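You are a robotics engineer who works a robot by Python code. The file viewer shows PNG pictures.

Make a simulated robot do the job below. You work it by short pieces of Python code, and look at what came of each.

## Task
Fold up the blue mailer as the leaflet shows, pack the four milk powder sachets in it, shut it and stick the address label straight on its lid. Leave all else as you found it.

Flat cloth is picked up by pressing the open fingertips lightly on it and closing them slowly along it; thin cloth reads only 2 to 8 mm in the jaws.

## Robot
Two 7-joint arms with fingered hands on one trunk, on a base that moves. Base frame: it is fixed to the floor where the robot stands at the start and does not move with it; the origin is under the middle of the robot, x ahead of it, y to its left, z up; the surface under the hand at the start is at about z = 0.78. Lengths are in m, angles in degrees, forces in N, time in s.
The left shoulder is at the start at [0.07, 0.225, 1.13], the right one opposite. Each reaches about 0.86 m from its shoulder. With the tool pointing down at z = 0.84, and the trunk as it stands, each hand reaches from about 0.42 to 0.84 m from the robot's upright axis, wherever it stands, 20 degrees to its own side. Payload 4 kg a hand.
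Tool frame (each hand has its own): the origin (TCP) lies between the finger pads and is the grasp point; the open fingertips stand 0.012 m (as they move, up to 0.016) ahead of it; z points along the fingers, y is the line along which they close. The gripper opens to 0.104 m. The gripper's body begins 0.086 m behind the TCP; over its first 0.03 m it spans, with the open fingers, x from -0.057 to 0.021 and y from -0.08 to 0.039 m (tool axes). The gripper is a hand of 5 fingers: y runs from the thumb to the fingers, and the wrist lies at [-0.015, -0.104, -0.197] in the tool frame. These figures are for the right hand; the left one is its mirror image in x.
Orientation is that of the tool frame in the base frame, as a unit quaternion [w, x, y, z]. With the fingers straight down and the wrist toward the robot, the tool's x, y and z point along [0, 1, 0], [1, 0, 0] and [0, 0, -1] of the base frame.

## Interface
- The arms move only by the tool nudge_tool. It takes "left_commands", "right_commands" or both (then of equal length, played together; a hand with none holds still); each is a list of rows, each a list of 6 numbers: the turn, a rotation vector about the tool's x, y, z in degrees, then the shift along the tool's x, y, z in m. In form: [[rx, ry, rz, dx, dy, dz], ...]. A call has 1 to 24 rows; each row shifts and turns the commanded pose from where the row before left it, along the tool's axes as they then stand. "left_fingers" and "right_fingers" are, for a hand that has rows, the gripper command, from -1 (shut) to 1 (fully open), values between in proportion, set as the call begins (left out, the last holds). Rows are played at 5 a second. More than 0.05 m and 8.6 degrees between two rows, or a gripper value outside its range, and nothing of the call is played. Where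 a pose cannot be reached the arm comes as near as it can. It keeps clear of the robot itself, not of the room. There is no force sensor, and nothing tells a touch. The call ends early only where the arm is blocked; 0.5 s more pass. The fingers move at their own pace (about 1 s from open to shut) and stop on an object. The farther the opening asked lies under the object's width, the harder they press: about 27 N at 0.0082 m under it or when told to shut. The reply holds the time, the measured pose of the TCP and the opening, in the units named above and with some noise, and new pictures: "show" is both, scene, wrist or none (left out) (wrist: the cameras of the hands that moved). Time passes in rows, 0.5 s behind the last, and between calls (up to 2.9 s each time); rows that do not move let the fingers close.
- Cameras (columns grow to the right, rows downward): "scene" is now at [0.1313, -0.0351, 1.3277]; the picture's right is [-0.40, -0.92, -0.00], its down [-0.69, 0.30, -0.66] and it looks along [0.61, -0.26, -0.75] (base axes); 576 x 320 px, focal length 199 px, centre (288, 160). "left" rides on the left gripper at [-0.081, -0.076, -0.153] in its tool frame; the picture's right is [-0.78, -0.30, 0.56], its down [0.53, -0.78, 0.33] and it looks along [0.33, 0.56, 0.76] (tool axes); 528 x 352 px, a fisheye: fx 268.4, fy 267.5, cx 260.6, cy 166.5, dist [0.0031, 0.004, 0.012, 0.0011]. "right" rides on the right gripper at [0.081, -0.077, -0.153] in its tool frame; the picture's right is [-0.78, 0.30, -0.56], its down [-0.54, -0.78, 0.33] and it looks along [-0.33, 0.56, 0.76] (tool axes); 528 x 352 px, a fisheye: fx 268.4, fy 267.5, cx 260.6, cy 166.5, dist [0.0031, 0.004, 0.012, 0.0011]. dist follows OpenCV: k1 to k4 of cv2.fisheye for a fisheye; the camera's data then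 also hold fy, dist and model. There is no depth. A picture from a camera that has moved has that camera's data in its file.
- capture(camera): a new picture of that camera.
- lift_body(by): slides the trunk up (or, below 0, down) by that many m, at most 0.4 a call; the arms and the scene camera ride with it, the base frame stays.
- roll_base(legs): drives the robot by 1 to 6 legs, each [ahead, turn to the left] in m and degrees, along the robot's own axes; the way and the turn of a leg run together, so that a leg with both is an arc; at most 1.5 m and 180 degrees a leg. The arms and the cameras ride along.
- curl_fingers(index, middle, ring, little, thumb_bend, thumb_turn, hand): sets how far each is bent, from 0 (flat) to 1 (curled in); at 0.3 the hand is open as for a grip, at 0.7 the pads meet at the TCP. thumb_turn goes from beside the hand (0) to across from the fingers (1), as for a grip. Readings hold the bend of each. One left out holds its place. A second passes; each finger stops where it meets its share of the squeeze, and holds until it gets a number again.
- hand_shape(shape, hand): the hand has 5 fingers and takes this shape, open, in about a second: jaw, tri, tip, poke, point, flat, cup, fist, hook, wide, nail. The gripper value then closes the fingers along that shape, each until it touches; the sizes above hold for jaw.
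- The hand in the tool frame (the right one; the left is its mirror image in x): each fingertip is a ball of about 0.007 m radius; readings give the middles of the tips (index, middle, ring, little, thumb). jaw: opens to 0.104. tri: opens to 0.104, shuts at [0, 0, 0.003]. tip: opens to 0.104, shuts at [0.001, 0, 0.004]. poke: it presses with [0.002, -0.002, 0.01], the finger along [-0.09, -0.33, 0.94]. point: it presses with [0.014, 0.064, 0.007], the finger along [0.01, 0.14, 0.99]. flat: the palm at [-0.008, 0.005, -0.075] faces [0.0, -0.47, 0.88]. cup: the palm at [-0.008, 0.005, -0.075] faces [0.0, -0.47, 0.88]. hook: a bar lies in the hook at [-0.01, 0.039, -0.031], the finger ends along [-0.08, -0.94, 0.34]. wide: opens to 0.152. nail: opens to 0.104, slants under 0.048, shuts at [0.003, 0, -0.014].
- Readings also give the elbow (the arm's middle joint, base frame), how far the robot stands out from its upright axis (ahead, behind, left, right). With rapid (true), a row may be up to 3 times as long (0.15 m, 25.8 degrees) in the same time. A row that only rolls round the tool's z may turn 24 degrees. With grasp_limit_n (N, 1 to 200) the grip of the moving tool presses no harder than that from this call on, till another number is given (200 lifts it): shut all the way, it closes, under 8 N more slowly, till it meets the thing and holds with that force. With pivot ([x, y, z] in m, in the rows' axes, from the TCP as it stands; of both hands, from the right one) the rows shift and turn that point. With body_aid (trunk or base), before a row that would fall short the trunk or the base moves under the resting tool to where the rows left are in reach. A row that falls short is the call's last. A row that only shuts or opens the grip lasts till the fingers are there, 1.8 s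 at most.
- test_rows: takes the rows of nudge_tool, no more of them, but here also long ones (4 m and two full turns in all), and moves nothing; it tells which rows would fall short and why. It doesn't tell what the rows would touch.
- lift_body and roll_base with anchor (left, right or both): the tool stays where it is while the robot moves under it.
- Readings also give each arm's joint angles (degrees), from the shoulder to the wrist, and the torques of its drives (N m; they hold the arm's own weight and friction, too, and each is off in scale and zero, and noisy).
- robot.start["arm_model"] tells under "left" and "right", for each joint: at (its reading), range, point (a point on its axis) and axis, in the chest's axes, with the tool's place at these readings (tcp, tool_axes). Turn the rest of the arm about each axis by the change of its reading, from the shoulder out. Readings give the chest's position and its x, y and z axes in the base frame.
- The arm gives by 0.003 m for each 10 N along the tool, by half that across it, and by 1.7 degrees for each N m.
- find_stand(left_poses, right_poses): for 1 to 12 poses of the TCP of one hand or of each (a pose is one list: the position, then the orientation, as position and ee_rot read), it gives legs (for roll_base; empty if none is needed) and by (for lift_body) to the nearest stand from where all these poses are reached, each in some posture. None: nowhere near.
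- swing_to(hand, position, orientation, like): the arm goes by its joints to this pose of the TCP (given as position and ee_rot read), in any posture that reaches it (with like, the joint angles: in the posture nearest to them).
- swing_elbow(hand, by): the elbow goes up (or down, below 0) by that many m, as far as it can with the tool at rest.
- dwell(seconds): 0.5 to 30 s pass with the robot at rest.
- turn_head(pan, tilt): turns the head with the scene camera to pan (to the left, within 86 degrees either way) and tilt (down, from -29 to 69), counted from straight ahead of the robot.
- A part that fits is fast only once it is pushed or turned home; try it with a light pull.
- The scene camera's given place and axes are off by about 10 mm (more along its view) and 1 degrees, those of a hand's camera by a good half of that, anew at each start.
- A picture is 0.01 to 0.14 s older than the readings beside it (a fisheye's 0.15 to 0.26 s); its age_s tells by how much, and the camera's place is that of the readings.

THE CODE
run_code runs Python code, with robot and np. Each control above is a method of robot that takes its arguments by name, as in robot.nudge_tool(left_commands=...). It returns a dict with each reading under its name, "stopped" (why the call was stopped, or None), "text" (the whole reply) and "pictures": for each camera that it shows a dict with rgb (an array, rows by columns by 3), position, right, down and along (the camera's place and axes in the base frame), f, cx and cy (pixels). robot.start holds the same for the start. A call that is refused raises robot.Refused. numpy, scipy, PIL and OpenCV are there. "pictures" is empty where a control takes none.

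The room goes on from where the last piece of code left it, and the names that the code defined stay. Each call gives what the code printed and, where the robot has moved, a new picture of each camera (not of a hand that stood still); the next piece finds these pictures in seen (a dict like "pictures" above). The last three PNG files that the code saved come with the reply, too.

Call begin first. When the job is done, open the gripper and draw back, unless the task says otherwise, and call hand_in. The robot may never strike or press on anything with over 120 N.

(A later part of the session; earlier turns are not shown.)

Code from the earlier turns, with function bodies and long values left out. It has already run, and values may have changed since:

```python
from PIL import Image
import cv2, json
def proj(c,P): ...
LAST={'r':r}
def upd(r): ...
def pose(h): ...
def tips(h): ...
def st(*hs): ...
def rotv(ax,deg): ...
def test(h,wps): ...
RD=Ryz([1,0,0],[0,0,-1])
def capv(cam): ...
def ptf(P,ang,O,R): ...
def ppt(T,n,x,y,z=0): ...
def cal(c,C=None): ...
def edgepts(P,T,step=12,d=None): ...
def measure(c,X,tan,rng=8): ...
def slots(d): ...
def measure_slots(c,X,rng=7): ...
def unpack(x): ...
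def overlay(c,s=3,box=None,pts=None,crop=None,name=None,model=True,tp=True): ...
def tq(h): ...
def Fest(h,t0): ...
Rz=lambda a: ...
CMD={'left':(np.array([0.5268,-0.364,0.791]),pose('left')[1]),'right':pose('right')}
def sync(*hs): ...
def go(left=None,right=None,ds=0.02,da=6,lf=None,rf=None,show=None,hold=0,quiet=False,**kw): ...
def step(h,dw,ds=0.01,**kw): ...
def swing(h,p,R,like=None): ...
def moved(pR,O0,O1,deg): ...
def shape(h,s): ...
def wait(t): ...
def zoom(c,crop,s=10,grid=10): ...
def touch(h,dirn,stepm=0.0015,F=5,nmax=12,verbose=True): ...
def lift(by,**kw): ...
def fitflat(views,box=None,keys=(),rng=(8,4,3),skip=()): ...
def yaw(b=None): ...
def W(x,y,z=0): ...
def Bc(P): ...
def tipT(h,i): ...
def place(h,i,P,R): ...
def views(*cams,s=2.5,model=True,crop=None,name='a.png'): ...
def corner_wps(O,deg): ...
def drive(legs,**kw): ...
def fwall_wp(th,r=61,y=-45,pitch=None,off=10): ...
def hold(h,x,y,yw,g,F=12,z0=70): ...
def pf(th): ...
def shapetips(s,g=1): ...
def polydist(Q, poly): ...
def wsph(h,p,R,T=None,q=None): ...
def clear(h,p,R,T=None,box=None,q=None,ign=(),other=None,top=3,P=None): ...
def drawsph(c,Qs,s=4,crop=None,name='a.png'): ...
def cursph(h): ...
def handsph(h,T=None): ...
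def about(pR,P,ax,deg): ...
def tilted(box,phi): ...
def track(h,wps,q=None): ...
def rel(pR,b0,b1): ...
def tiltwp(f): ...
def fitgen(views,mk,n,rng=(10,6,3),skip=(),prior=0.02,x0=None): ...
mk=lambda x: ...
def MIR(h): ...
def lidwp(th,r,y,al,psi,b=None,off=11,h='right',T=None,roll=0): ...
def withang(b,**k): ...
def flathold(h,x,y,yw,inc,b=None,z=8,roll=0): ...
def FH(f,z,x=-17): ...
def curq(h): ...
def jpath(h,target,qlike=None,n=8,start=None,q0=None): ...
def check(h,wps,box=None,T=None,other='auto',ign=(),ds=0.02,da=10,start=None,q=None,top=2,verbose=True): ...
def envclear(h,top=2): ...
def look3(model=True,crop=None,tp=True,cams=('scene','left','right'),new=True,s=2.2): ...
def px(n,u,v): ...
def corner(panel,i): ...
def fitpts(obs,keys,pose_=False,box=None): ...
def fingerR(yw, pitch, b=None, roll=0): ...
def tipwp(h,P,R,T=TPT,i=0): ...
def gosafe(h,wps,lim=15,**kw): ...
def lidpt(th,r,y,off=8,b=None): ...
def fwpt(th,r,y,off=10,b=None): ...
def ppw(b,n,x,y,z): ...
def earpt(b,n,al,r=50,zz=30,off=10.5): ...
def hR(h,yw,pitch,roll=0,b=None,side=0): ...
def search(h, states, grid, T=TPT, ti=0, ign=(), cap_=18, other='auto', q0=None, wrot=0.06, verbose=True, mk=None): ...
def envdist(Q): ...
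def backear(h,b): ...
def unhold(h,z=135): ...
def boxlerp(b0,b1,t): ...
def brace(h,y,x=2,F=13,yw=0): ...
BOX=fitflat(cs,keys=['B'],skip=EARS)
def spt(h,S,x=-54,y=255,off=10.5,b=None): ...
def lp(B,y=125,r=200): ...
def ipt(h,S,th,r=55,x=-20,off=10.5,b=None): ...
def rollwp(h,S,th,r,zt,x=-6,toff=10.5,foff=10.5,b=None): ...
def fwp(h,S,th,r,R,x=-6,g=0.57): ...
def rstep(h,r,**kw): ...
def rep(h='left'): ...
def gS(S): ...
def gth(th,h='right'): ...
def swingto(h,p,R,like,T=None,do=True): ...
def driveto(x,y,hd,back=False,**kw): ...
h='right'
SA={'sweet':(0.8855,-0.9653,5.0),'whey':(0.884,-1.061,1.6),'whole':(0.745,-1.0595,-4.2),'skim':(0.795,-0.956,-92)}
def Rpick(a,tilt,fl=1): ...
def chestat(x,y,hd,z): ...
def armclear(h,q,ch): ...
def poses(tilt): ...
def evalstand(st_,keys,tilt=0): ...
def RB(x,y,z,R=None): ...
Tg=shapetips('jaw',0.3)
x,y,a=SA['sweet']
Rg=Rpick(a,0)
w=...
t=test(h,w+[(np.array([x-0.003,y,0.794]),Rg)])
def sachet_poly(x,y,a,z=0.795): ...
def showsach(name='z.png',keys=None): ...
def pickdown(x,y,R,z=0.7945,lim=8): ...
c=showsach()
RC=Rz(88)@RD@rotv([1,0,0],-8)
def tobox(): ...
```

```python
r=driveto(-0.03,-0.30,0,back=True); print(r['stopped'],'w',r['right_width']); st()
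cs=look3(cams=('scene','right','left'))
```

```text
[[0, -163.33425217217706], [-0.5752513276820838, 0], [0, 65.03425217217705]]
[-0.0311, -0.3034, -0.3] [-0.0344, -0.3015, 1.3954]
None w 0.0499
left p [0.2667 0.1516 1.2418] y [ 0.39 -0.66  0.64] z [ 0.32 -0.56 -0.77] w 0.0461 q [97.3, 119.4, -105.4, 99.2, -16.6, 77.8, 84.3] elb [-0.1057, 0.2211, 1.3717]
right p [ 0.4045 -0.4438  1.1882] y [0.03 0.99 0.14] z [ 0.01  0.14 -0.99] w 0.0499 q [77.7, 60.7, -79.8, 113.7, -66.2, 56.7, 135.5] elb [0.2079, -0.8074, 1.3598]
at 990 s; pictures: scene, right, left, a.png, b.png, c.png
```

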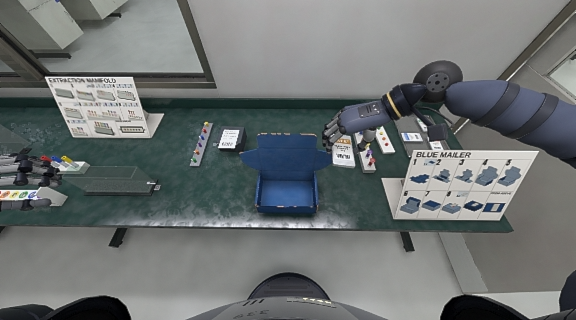

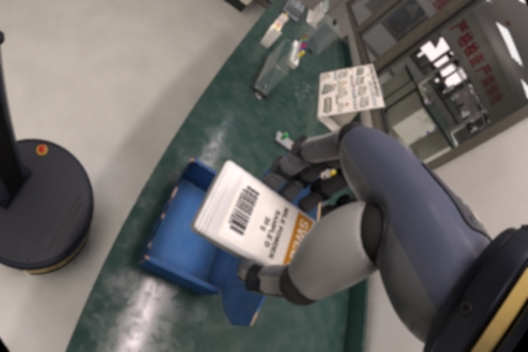

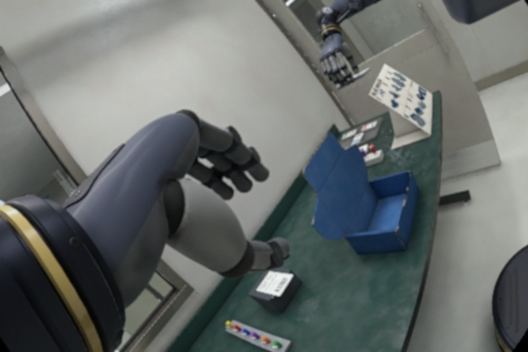

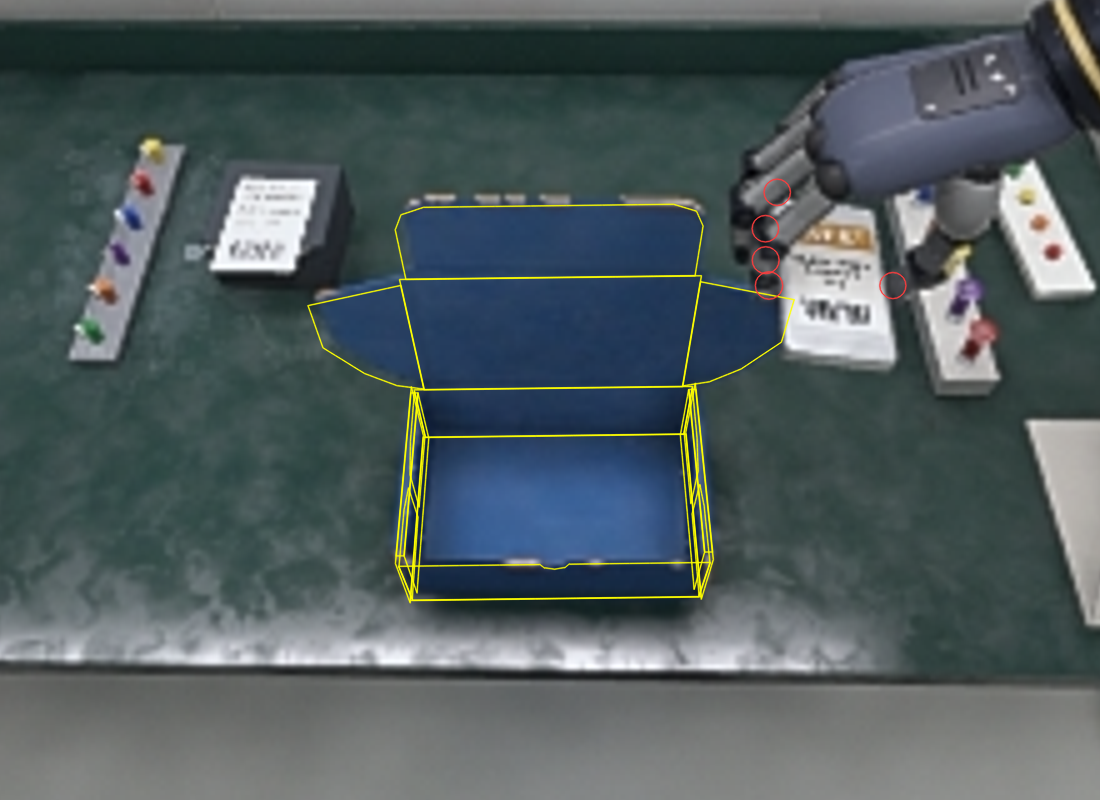

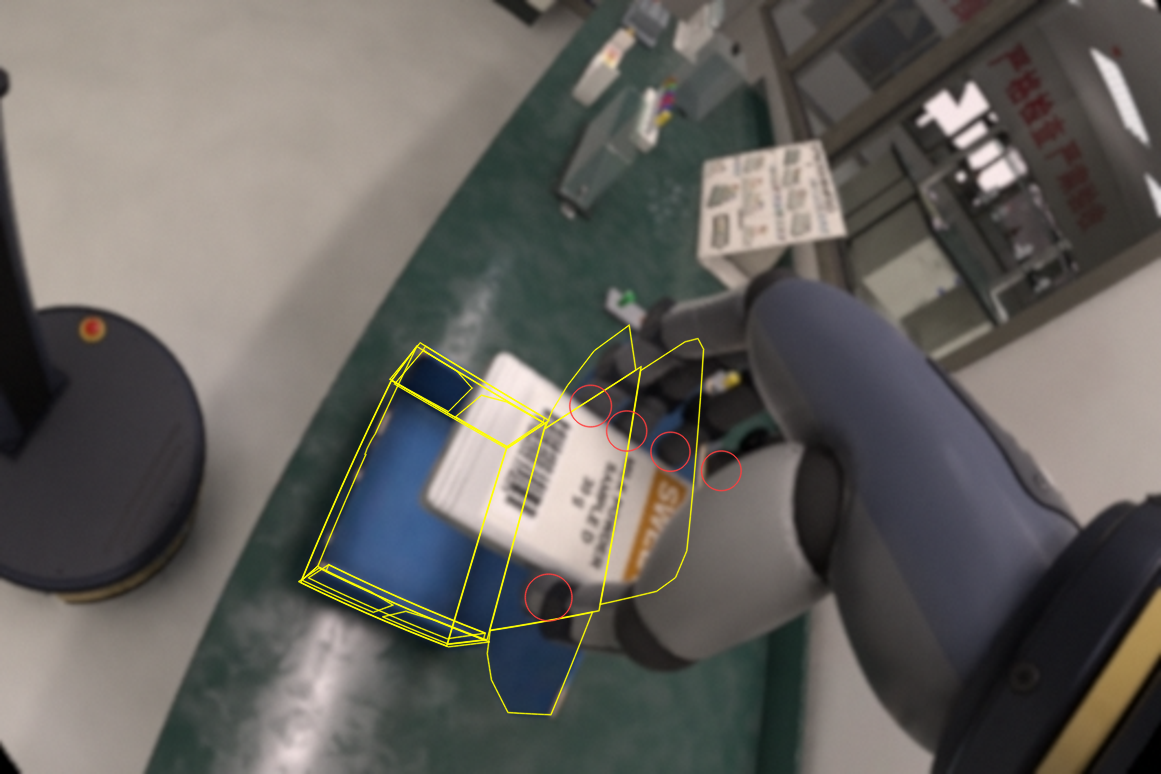

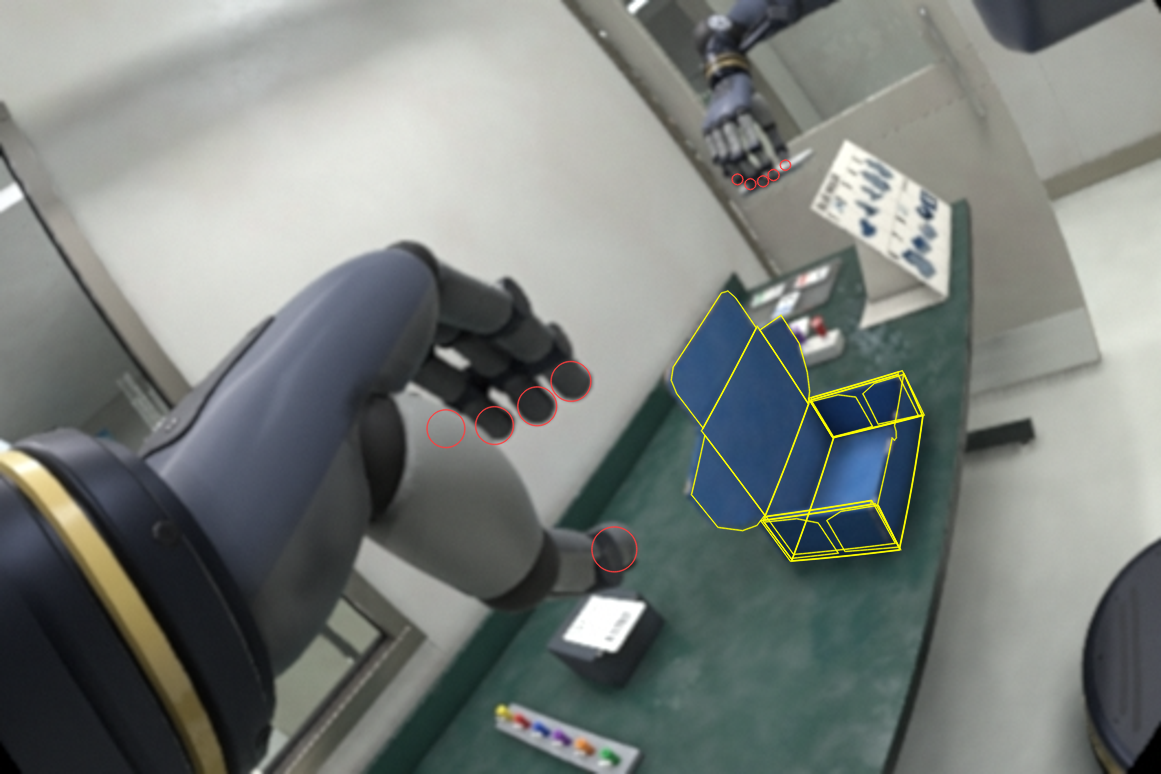

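```python
BOX['ang']['B']=88.3
def placein(y,zb,X=2,tw=0):
    R=hR(h,90+tw,0); Tc=shapetips('jaw',0.05)
    w=[(W(X-20,y-25,190),hR(h,90,4)),(W(X-4,y,120),R),(W(X,y,zb+14),R)]
    c=check(h,w,T=Tc,top=3); t=test(h,w); print(t[:60])
    if not('every' in t and c>3): return False
    go(right=w,ds=0.02,hold=2,quiet=True); e=pose(h)[0]-CMD[h][0]; t0=tq(h)
    go(right=[(W(X,y,zb+0.5)-e*[1,1,0],R)],ds=0.004,hold=2,quiet=True); print('down',Bc(pose(h)[0]),Fest(h,t0).round(1),'w',LAST['r']['right_width'])
    go(right=[(None,None)],rf=0.2,hold=3,quiet=True)
    go(right=[(W(X,y,zb+20),R),(W(X-6,y,130),R)],ds=0.015,hold=1,quiet=True); return True
lift(-0.12); placein(-33,13)
cs=look3(cams=('scene','right'))
```

```text
chest [-0.0354, -0.3024, 1.275] [array([0.0009, 0.0009, 0.0002]), array([-0.0003,  0.0007, -0.0003])]
0 [(45.8, 'T', 'palm'), (48.9, 'L', 'lit_p'), (81.0, 'Dr', 'palm')] marg 32  [ 76.  41. -91.  99. -76.  49. 137.]
1 [(27.7, 'L', 'palm'), (28.4, 'T', 'palm'), (41.0, 'Dr', 'palm')] marg 35  [ 69.  32. -90.  89. -83.  48. 137.]
2 [(12.0, 'Ir', 'thb_p'), (15.5, 'base', 'idx_tip'), (15.6, 'Mr', 'thb_p')] marg 37  [ 56.  26. -85.  76. -87.  47. 126.]
every row is in reach
right fingertips at the last pose, as 
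down [  3.6 -31.9  13.6] [ 0.2  0.  -0.6] w 0.0496
at 1002 s; pictures: scene, right, left, a.png, b.png
```

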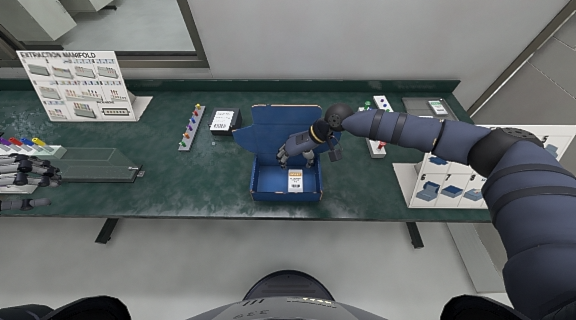

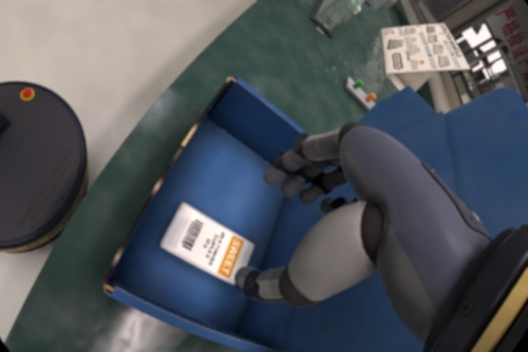

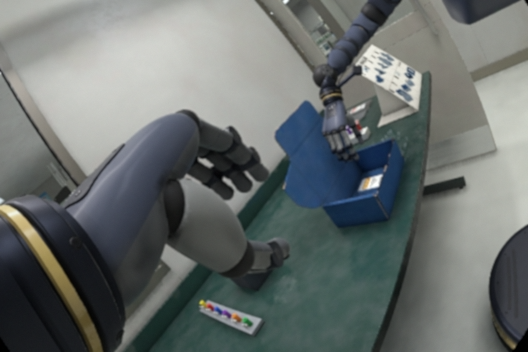

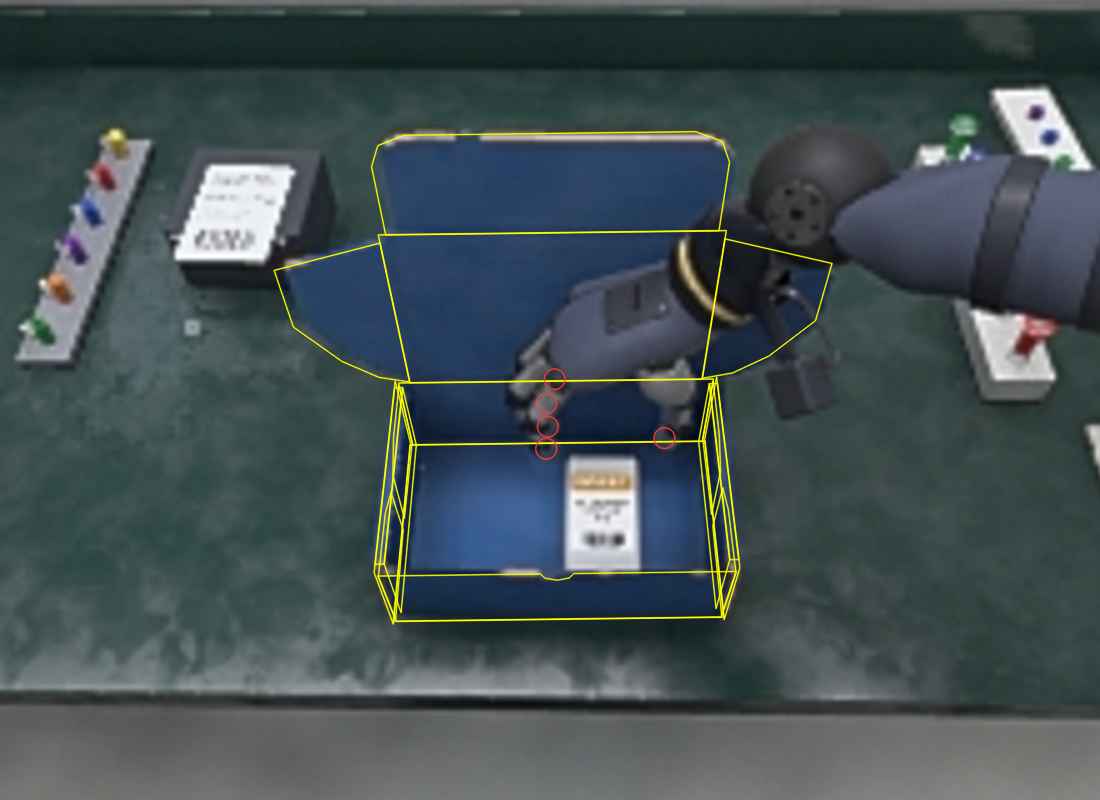

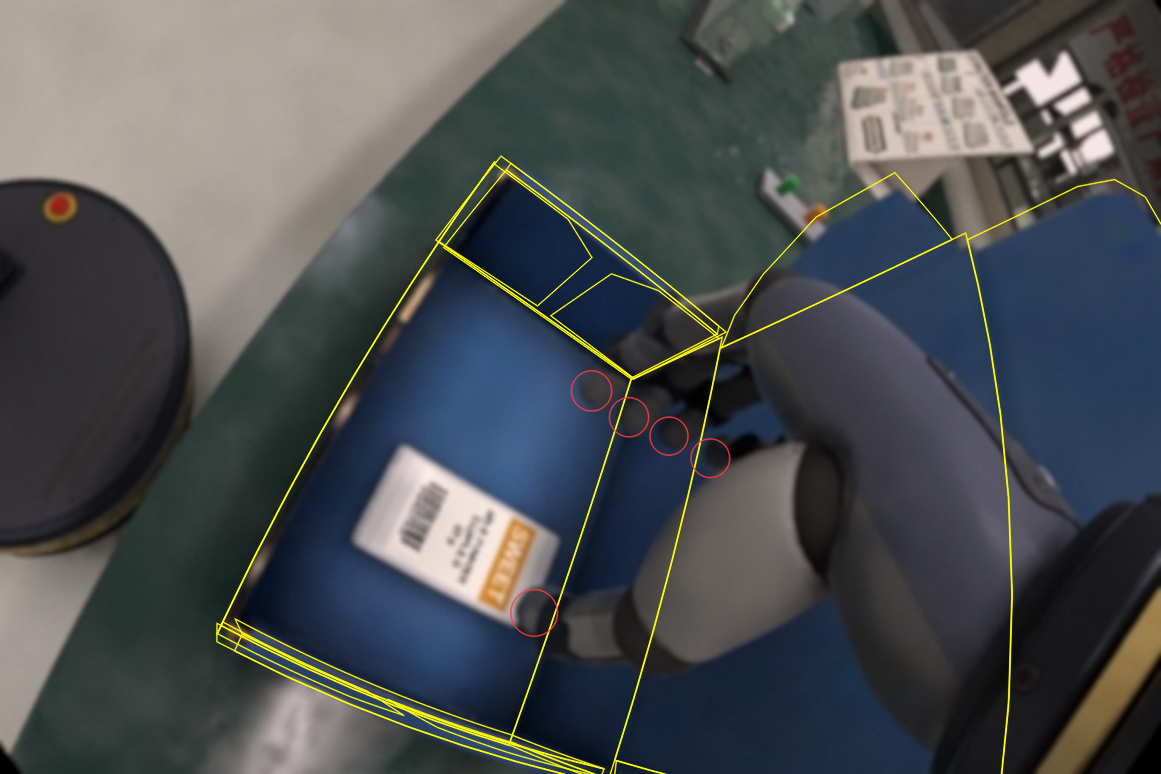

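```python
def totray():
    go(right=[(W(-25,-70,220),hR(h,90,6)),RB(0.43,-0.14,1.08,RC)],ds=0.03,rf=0.3,quiet=True); lift(1.395-LAST['r']['chest position'][2])
    r=driveto(0.21,-0.815,45); print(r['stopped'])
    if r['stopped']: return False
    lift(1.285-LAST['r']['chest position'][2]); return True
def hover(k,dx=-0.005):
    x,y,a=SA[k]; Rg=Rpick(a,0)
    w=[(np.array([0.75,-0.80,1.05]),Rz(100)@RD@rotv([1,0,0],-10)),(np.array([x+dx,y,0.93]),Rg),(np.array([x+dx,y,0.835]),Rg)]
    c=check(h,w,T=Tg,top=2); t=test(h,w+[(np.array([x+dx,y,0.794]),Rg)]); print(t[:200])
    if 'every' in t and c>25:
        gosafe(h,w,ds=0.025,lim=25); wait(0.5); print(curq(h)); showsach()
    return x+dx,y,Rg
SA.pop('sweet')
if totray(): tgt=hover('whey')
```

```text
chest [-0.0348, -0.3017, 1.3953] [array([ 0.001 , -0.0001, -0.0005]), array([-0.0002,  0.0008, -0.001 ])]
[[0, -64.36706334263069], [0.5655650006851555, 0], [0, 109.7670633426307]]
[0.2077, -0.809, 46.5] [0.2106, -0.8098, 1.3944]
None
chest [0.2079, -0.81, 1.2869] [array([ 0.0013, -0.0004,  0.0003]), array([-0.0013, -0.0007,  0.0018])]
0 [(138.3, 'Dr', 'mid_tip'), (146.4, 'leaflet', 'idx_tip')] marg 24  [ 48. 105. -68. 116. -41.  40. 109.]
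1 [(92.8, 'wall', 'palm'), (138.5, 'table', 'idx_tip')] marg 30  [ 21.  99. -74.  64.  -8.  60.  61.]
2 [(43.5, 'table', 'idx_tip'), (92.8, 'wall', 'palm')] marg 48  [ 12.  84. -69.  50.  -6.  60.  55.]
every row is in reach
right fingertips at the last pose, as now bent (base frame): [[0.874, -1.02, 0.789], [0.891, -1.018, 0.789], [0.908, -1.018, 0.792], [0.921, -1.019, 0.804], [0.882, -1.102, 0.79]
right [ 0.7483 -0.8     1.0504] err [-1.7  0.   0.4] marg 27 [(170, 'rack', 'thb_tip'), (203, 'wall', 'wrist'), (204, 'leaflet', 'cam')]
right [ 0.8797 -1.0605  0.9289] err [ 0.7  0.5 -1.1] marg 37 [(93, 'wall', 'palm'), (138, 'table', 'idx_tip'), (202, 'rack', 'mid_d')]
right [ 0.8801 -1.0609  0.8355] err [1.1 0.1 0.5] marg 22 [(44, 'table', 'idx_tip'), (92, 'wall', 'palm'), (182, 'rack', 'mid_p')]
[  59.    84.7 -124.9   51.2    5.6   59.6   49.2]
at 1027 s; pictures: scene, right, left, z.png
```

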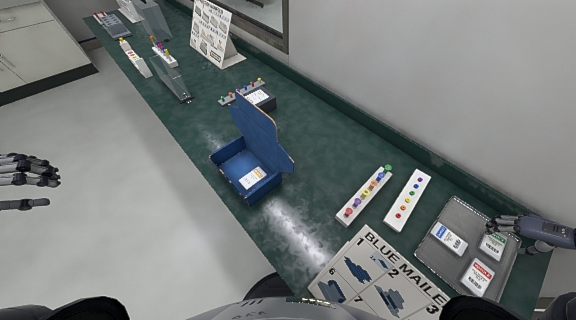

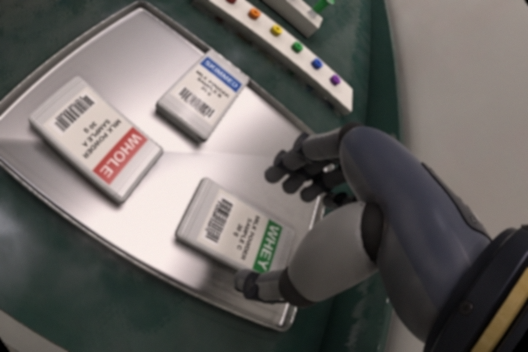

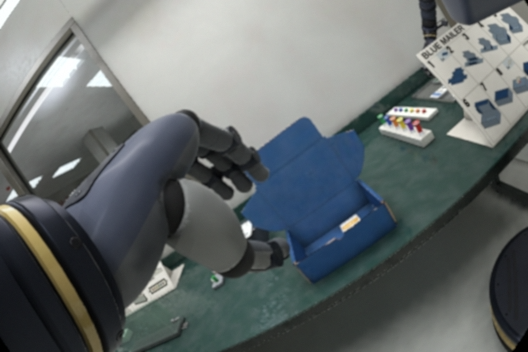

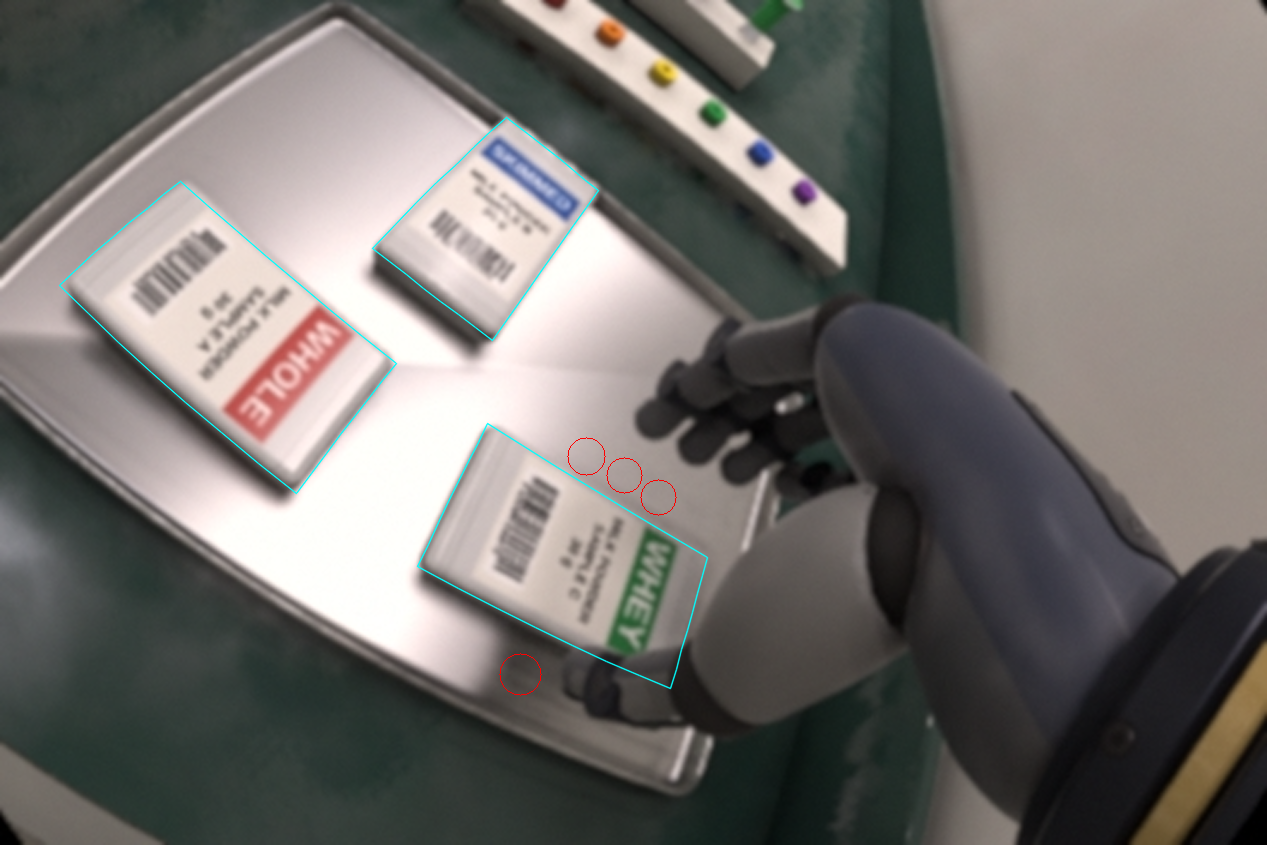

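```python
def tobox():
    p,R=CMD[h]
    w=[(np.array([p[0]-0.01,p[1],0.92]),R),(np.array([0.75,-0.80,1.04]),Rz(102)@RD@rotv([1,0,0],-5)),RB(0.44,-0.14,1.08,RC)]
    t=test(h,w); c=check(h,w,T=Tg,top=1,verbose=False); print(t[:60],c)
    if not('every' in t and c>20): return False
    go(right=w,ds=0.02,da=5,quiet=True); lift(1.395-LAST['r']['chest position'][2]); print('w',LAST['r']['right_width'])
    if LAST['r']['right_width']<0.04: return False
    r=driveto(-0.03,-0.30,0,back=True); print(r['stopped'],'w',r['right_width'])
    if r['stopped']: return False
    lift(1.275-LAST['r']['chest position'][2]); return True
pickdown(*tgt,z=0.795); showsach()
if 0.045<LAST['r']['right_width']<0.058: ok=tobox()
```

```text
down [ 0.8785 -1.0619  0.7952] [0.6 0.6 1.4] [0.7915 0.7918 0.7947 0.8069 0.7921]
shut w 0.0514 [ 0.8781 -1.0619  0.7953] [0.1 0.7 1.8]
up w 0.0514
every row is in reach
right fingertips at the last pose, as  52.5
chest [0.2104, -0.8094, 1.3929] [array([-0.0002,  0.0016, -0.002 ]), array([-0.0018,  0.0008, -0.0009])]
w 0.0508
[[0, -111.37694449276614], [-0.5617248080688623, 0], [0, 64.97694449276617]]
[-0.0107, -0.2914, -1.6] [-0.0114, -0.2938, 1.3935]
None w 0.0511
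chest [-0.0106, -0.2927, 1.2744] [array([0.0001, 0.0007, 0.0009]), array([ 0.0005, -0.0002,  0.0018])]
at 1056 s; pictures: scene, right, left, z.png
```

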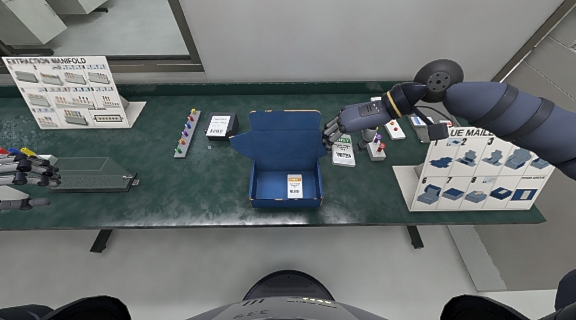

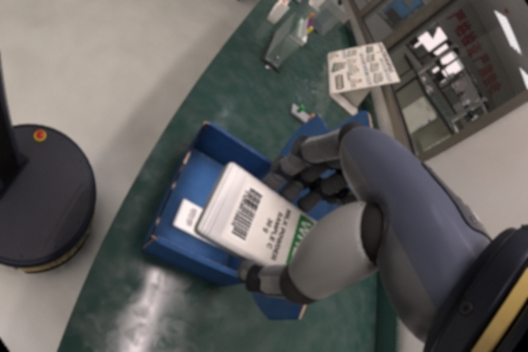

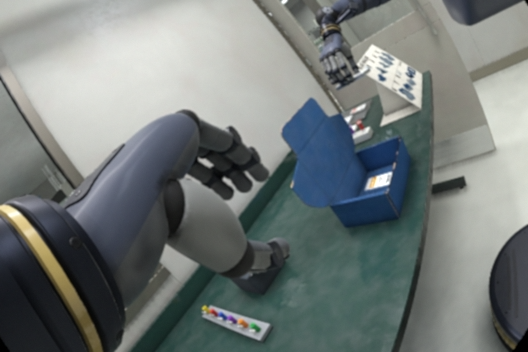

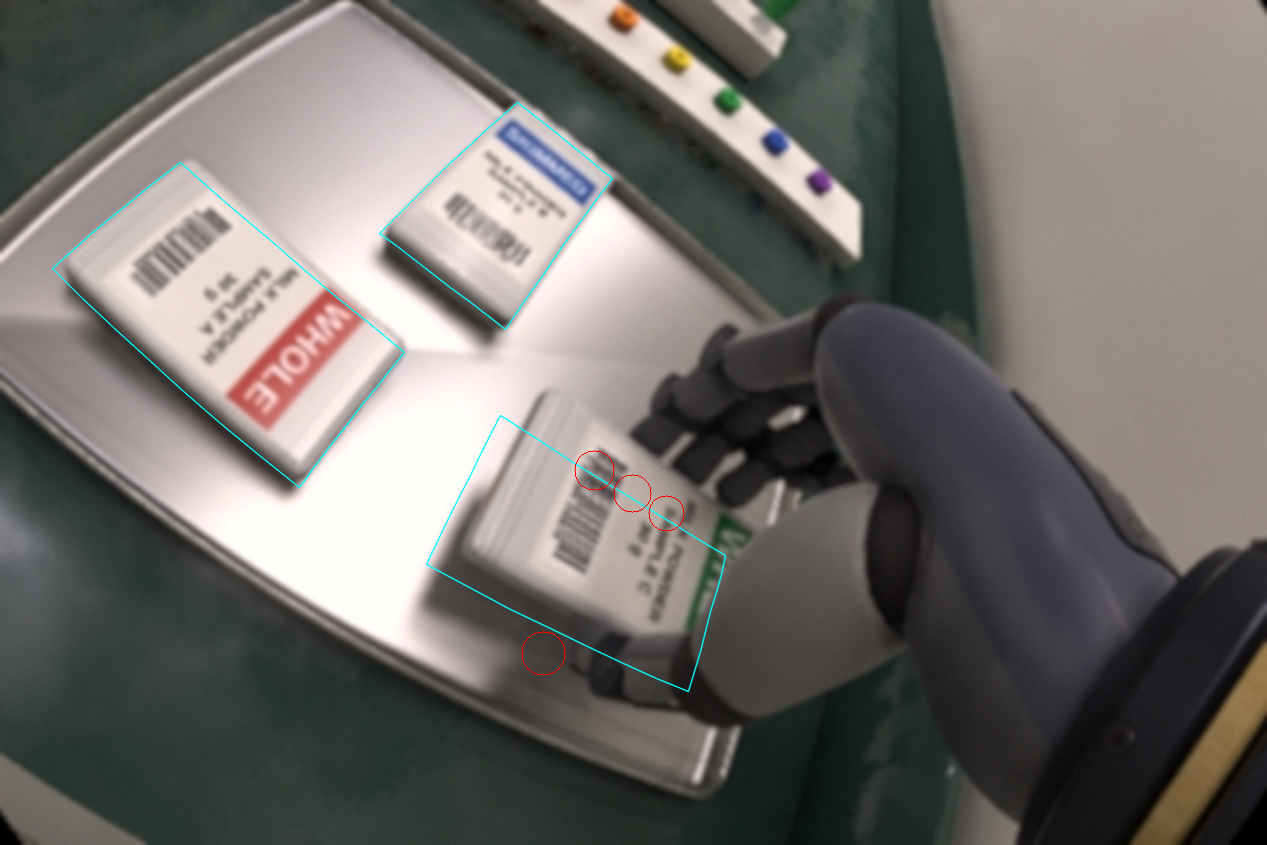

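```python
ok=placein(41,12.5)
cs=look3(cams=('right',),tp=False)
SA.pop('whey')
if ok and totray(): tgt=hover('whole')
```

```text
0 [(45.8, 'T', 'palm'), (48.9, 'L', 'lit_p'), (75.9, 'Dl', 'lit_tip')] marg 22  [ 76.  31. -92. 100. -84.  46. 150.]
1 [(27.7, 'L', 'palm'), (28.4, 'T', 'palm'), (40.4, 'Il', 'idx_tip')] marg 22  [ 66.  22. -88.  89. -93.  50. 148.]
2 [(3.7, 'Il', 'mid_p'), (6.7, 'Ml', 'mid_p'), (10.7, 'EBl', 'mid_p')] marg 26  [ 52.  17. -80.  76. -99.  50. 135.]
every row is in reach
right fingertips at the last pose, as 
down [ 2.8 41.5 12.5] [ 0.5  0.3 -0.3] w 0.0507
chest [-0.0097, -0.2927, 1.3955] [array([0.0012, 0.0017, 0.0006]), array([-0.0005,  0.0015,  0.    ])]
[[0, -65.55362777540971], [0.5681736706324924, 0], [0, 112.15362777540969]]
[0.2083, -0.8026, 46.1] [0.2074, -0.8034, 1.3961]
None
chest [0.2063, -0.8042, 1.2878] [array([ 0.0005, -0.002 ,  0.0002]), array([-0.0021,  0.0001,  0.0004])]
0 [(136.0, 'Dr', 'mid_tip'), (144.6, 'leaflet', 'idx_tip')] marg 23  [ 47. 105. -67. 115. -40.  41. 108.]
1 [(119.1, 'leaflet', 'cam'), (138.5, 'table', 'idx_tip')] marg 29  [ 29. 116. -97.  99.   9.  40.  44.]
2 [(43.5, 'table', 'idx_tip'), (110.2, 'leaflet', 'cam')] marg 34  [ 10. 100. -90.  88.  29.  40.  25.]
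every row is in reach
right fingertips at the last pose, as now bent (base frame): [[0.737, -1.019, 0.79], [0.754, -1.02, 0.79], [0.77, -1.021, 0.794], [0.785, -1.021, 0.806], [0.737, -1.101, 0.791]]
right [ 0.7496 -0.8     1.0497] err [-0.4  0.  -0.3] marg 28 [(170, 'rack', 'thb_tip'), (201, 'wall', 'wrist'), (205, 'leaflet', 'cam')]
right [ 0.7382 -1.0599  0.9296] err [-1.8 -0.4 -0.4] marg 25 [(118, 'leaflet', 'cam'), (139, 'table', 'idx_tip'), (203, 'rack', 'mid_d')]
right [ 0.7387 -1.0602  0.8343] err [-1.3 -0.7 -0.7] marg 6 [(43, 'table', 'idx_tip'), (117, 'leaflet', 'cam'), (182, 'rack', 'mid_p')]
[  88.5  113.2 -140.7   88.1  -25.5   39.2   63.8]
at 1091 s; pictures: scene, right, left, a.png, z.png
```

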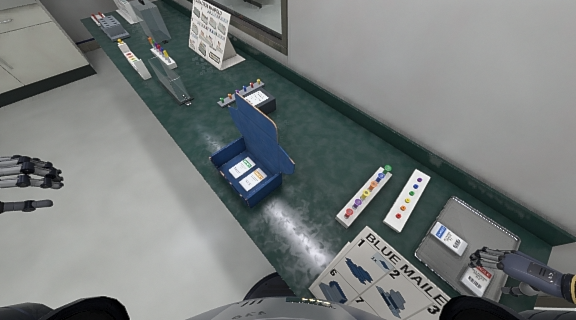

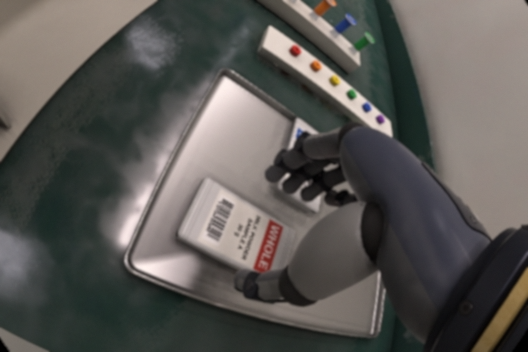

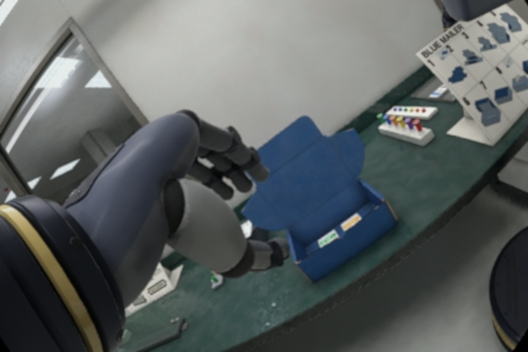

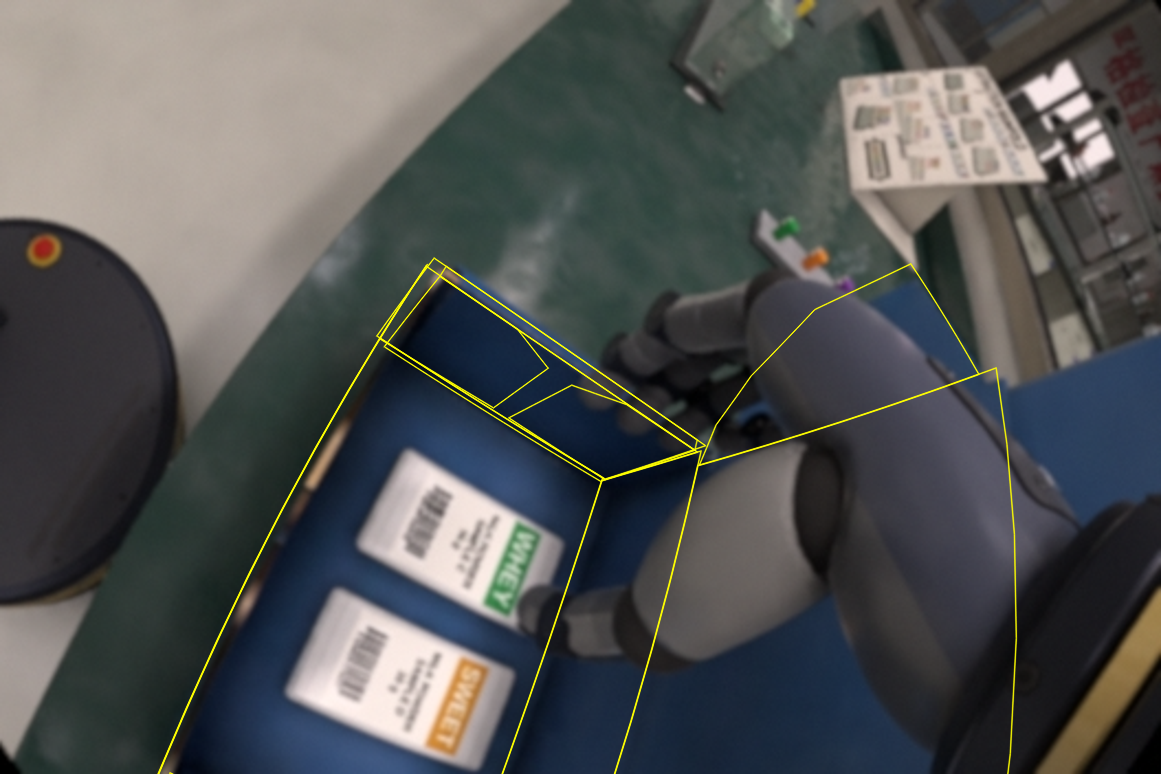

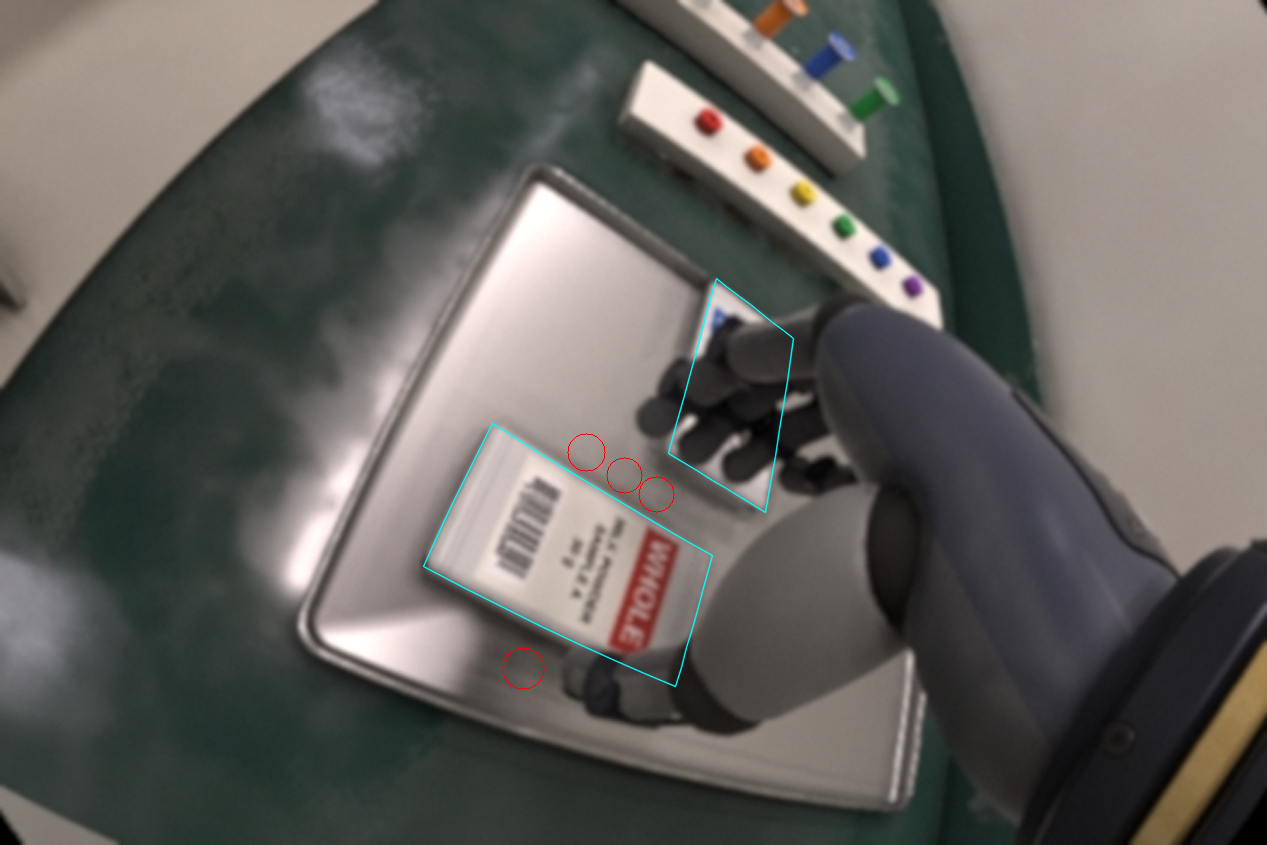

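```python
upd(robot.swing_elbow(hand=h,by=-0.06)); print(curq(h),envclear(h,3),(pose(h)[0]-CMD[h][0]).round(4)); sync(h)
pickdown(*tgt,z=0.795); showsach()
ok=False
if 0.045<LAST['r']['right_width']<0.058: ok=tobox()
if ok:
    ok=placein(-33,23); cs=look3(cams=('right',),tp=False,model=False)
```

```text
[ 107.5  124.8 -141.1   88.2  -53.4   49.3   81.2] [(44, 'table', 'idx_tip'), (84, 'leaflet', 'arm'), (181, 'rack', 'mid_p')] [-0.0019 -0.0001  0.0005]
down [ 0.7404 -1.0597  0.7971] [-1.2 -0.1  4.1] [0.7935 0.7942 0.7975 0.8095 0.7941]
shut w 0.0509 [ 0.7409 -1.0597  0.797 ] [-0.1  0.7  2.1]
up w 0.0511
every row is in reach
right fingertips at the last pose, as  52.5
chest [0.2072, -0.8045, 1.3945] [array([-0.0011, -0.0005, -0.0001]), array([ 0.    ,  0.001 , -0.0026])]
w 0.0501
[[0, -110.63275601170494], [-0.5562316513827669, 0], [0, 64.63275601170494]]
[-0.039, -0.3043, 0.3] [-0.0369, -0.303, 1.394]
None w 0.05
chest [-0.0379, -0.3037, 1.2772] [array([0.002 , 0.0015, 0.0016]), array([-0.002 , -0.0007,  0.0006])]
0 [(45.8, 'T', 'palm'), (48.9, 'L', 'lit_p'), (81.0, 'Dr', 'palm')] marg 33  [ 79.  40. -95.  99. -72.  46. 136.]
1 [(27.7, 'L', 'palm'), (28.4, 'T', 'palm'), (41.0, 'Dr', 'palm')] marg 36  [ 70.  32. -93.  88. -81.  47. 136.]
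2 [(12.4, 'Ir', 'thb_p'), (15.0, 'Mr', 'thb_p'), (21.2, 'L', 'palm')] marg 37  [ 57.  27. -86.  76. -86.  47. 127.]
every row is in reach
right fingertips at the last pose, as 
down [  1.7 -34.1  24.2] [-0.3 -0.3  0.1] w 0.0499
at 1129 s; pictures: scene, right, left, z.png, a.png
```

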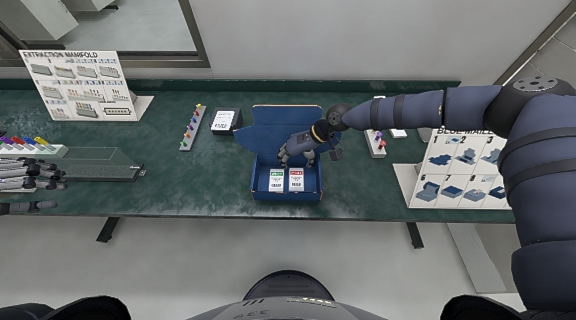

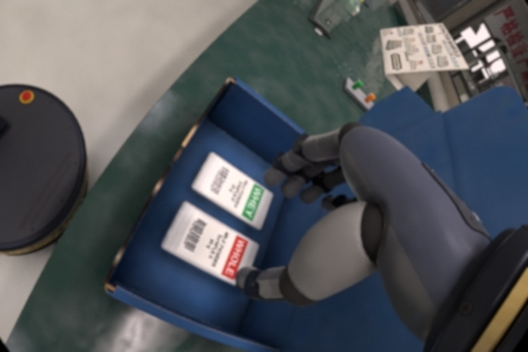

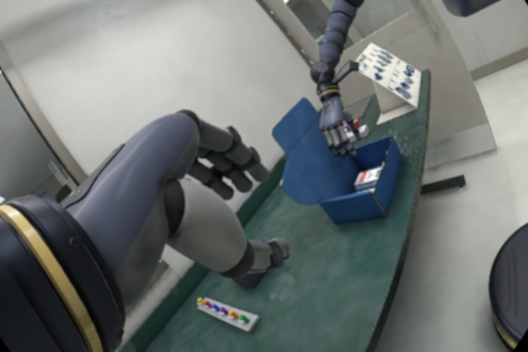

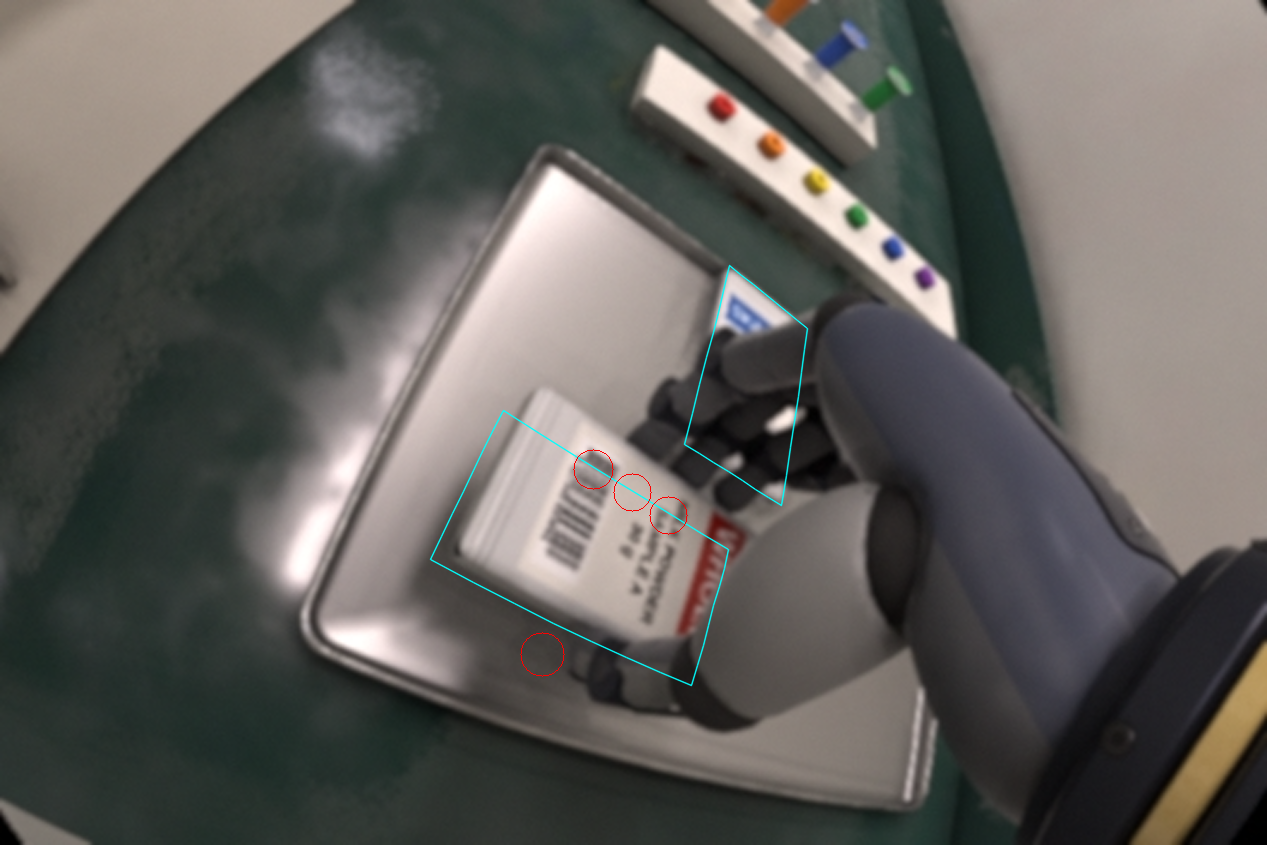

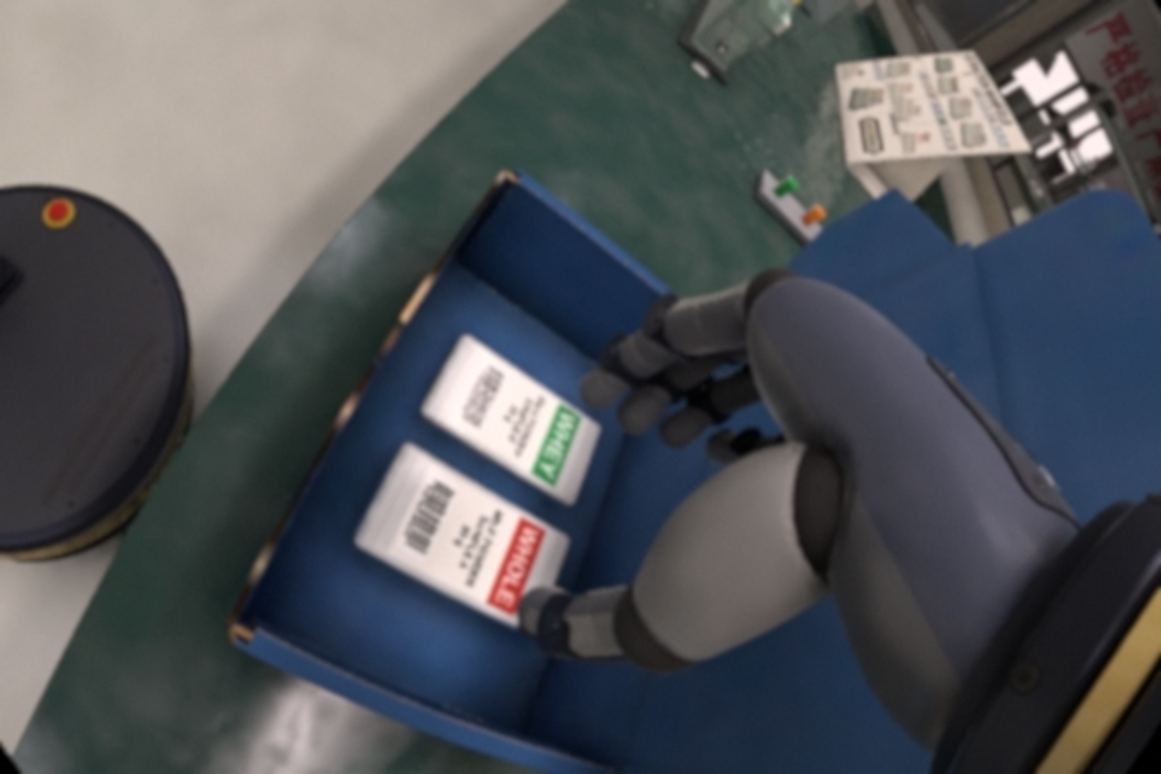

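```python
SA.pop('whole')
go(right=[(W(-25,-70,220),hR(h,90,6)),RB(0.42,-0.14,1.08,Rz(88)@RD@rotv([1,0,0],-15))],ds=0.03,rf=0.3,quiet=True); lift(1.395-LAST['r']['chest position'][2])
RN=Rz(48)@RD@rotv([1,0,0],-8)
ok=swingto(h,*RB(0.44,-0.22,1.2,RN),[60,80,-62,130,80,-46,7],T=Tg)
if ok:
    r=driveto(0.19,-0.80,35); print(r['stopped'])
    if not r['stopped']:
        x,y,a=SA['skim']; Rg=Rz(-2)@RD; y+=0.005
        w=[(np.array([0.76,-0.85,1.17]),Rz(50)@RD),(np.array([x+0.01,y,1.07]),Rz(10)@RD),(np.array([x,y,0.95]),Rg),(np.array([x,y,0.835]),Rg)]
        c=check(h,w,T=Tg,top=2); t=test(h,w+[(np.array([x,y,0.794]),Rg)]); print(t[:200])
```

```text
chest [-0.0361, -0.3027, 1.3914] [array([ 0.001 ,  0.0006, -0.0001]), array([-0.0007,  0.0004, -0.0015])]
target [ 59.  79. -58. 129.  86. -49.   0.] err 0.0000 clear 176.0 dev 0.17
right p [ 0.4022 -0.5206  1.1996] y [0.66 0.74 0.14] z [ 0.09  0.1  -0.99] w 0.0692 q [58.3, 78.9, -57.8, 129.4, 85.7, -49.5, 0.7] elb [0.1086, -0.8485, 1.3587]
[[0, -65.50433933347459], [0.5460398245549495, 0], [0, 100.20433933347459]]
[0.1823, -0.8048, 34.4] [0.1815, -0.8041, 1.3897]
None
0 [(201.8, 'wall', 'lit_d'), (206.2, 'leaflet', 'thb_tip')] marg 15  [ 51.  92. -56. 123.  75. -50.  22.]
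1 [(155.0, 'wall', 'mid_p'), (230.0, 'leaflet', 'thb_d')] marg 20  [ 36.  94. -63. 119.  40. -48.  75.]
2 [(151.2, 'rack', 'idx_tip'), (156.5, 'wall', 'mid_p')] marg 26  [ 21.  79. -61. 109.  19. -53.  97.]
3 [(43.5, 'table', 'idx_tip'), (91.7, 'leaflet', 'arm')] marg 38  [  9.  63. -52.  90.   7. -46.  96.]
every row is in reach
right fingertips at the last pose, as now bent (base frame): [[0.836, -0.948, 0.789], [0.836, -0.965, 0.79], [0.835, -0.981, 0.794], [0.838, -0.996, 0.807], [0.754, -0.951, 0.791
at 1147 s; pictures: scene, right, left
```

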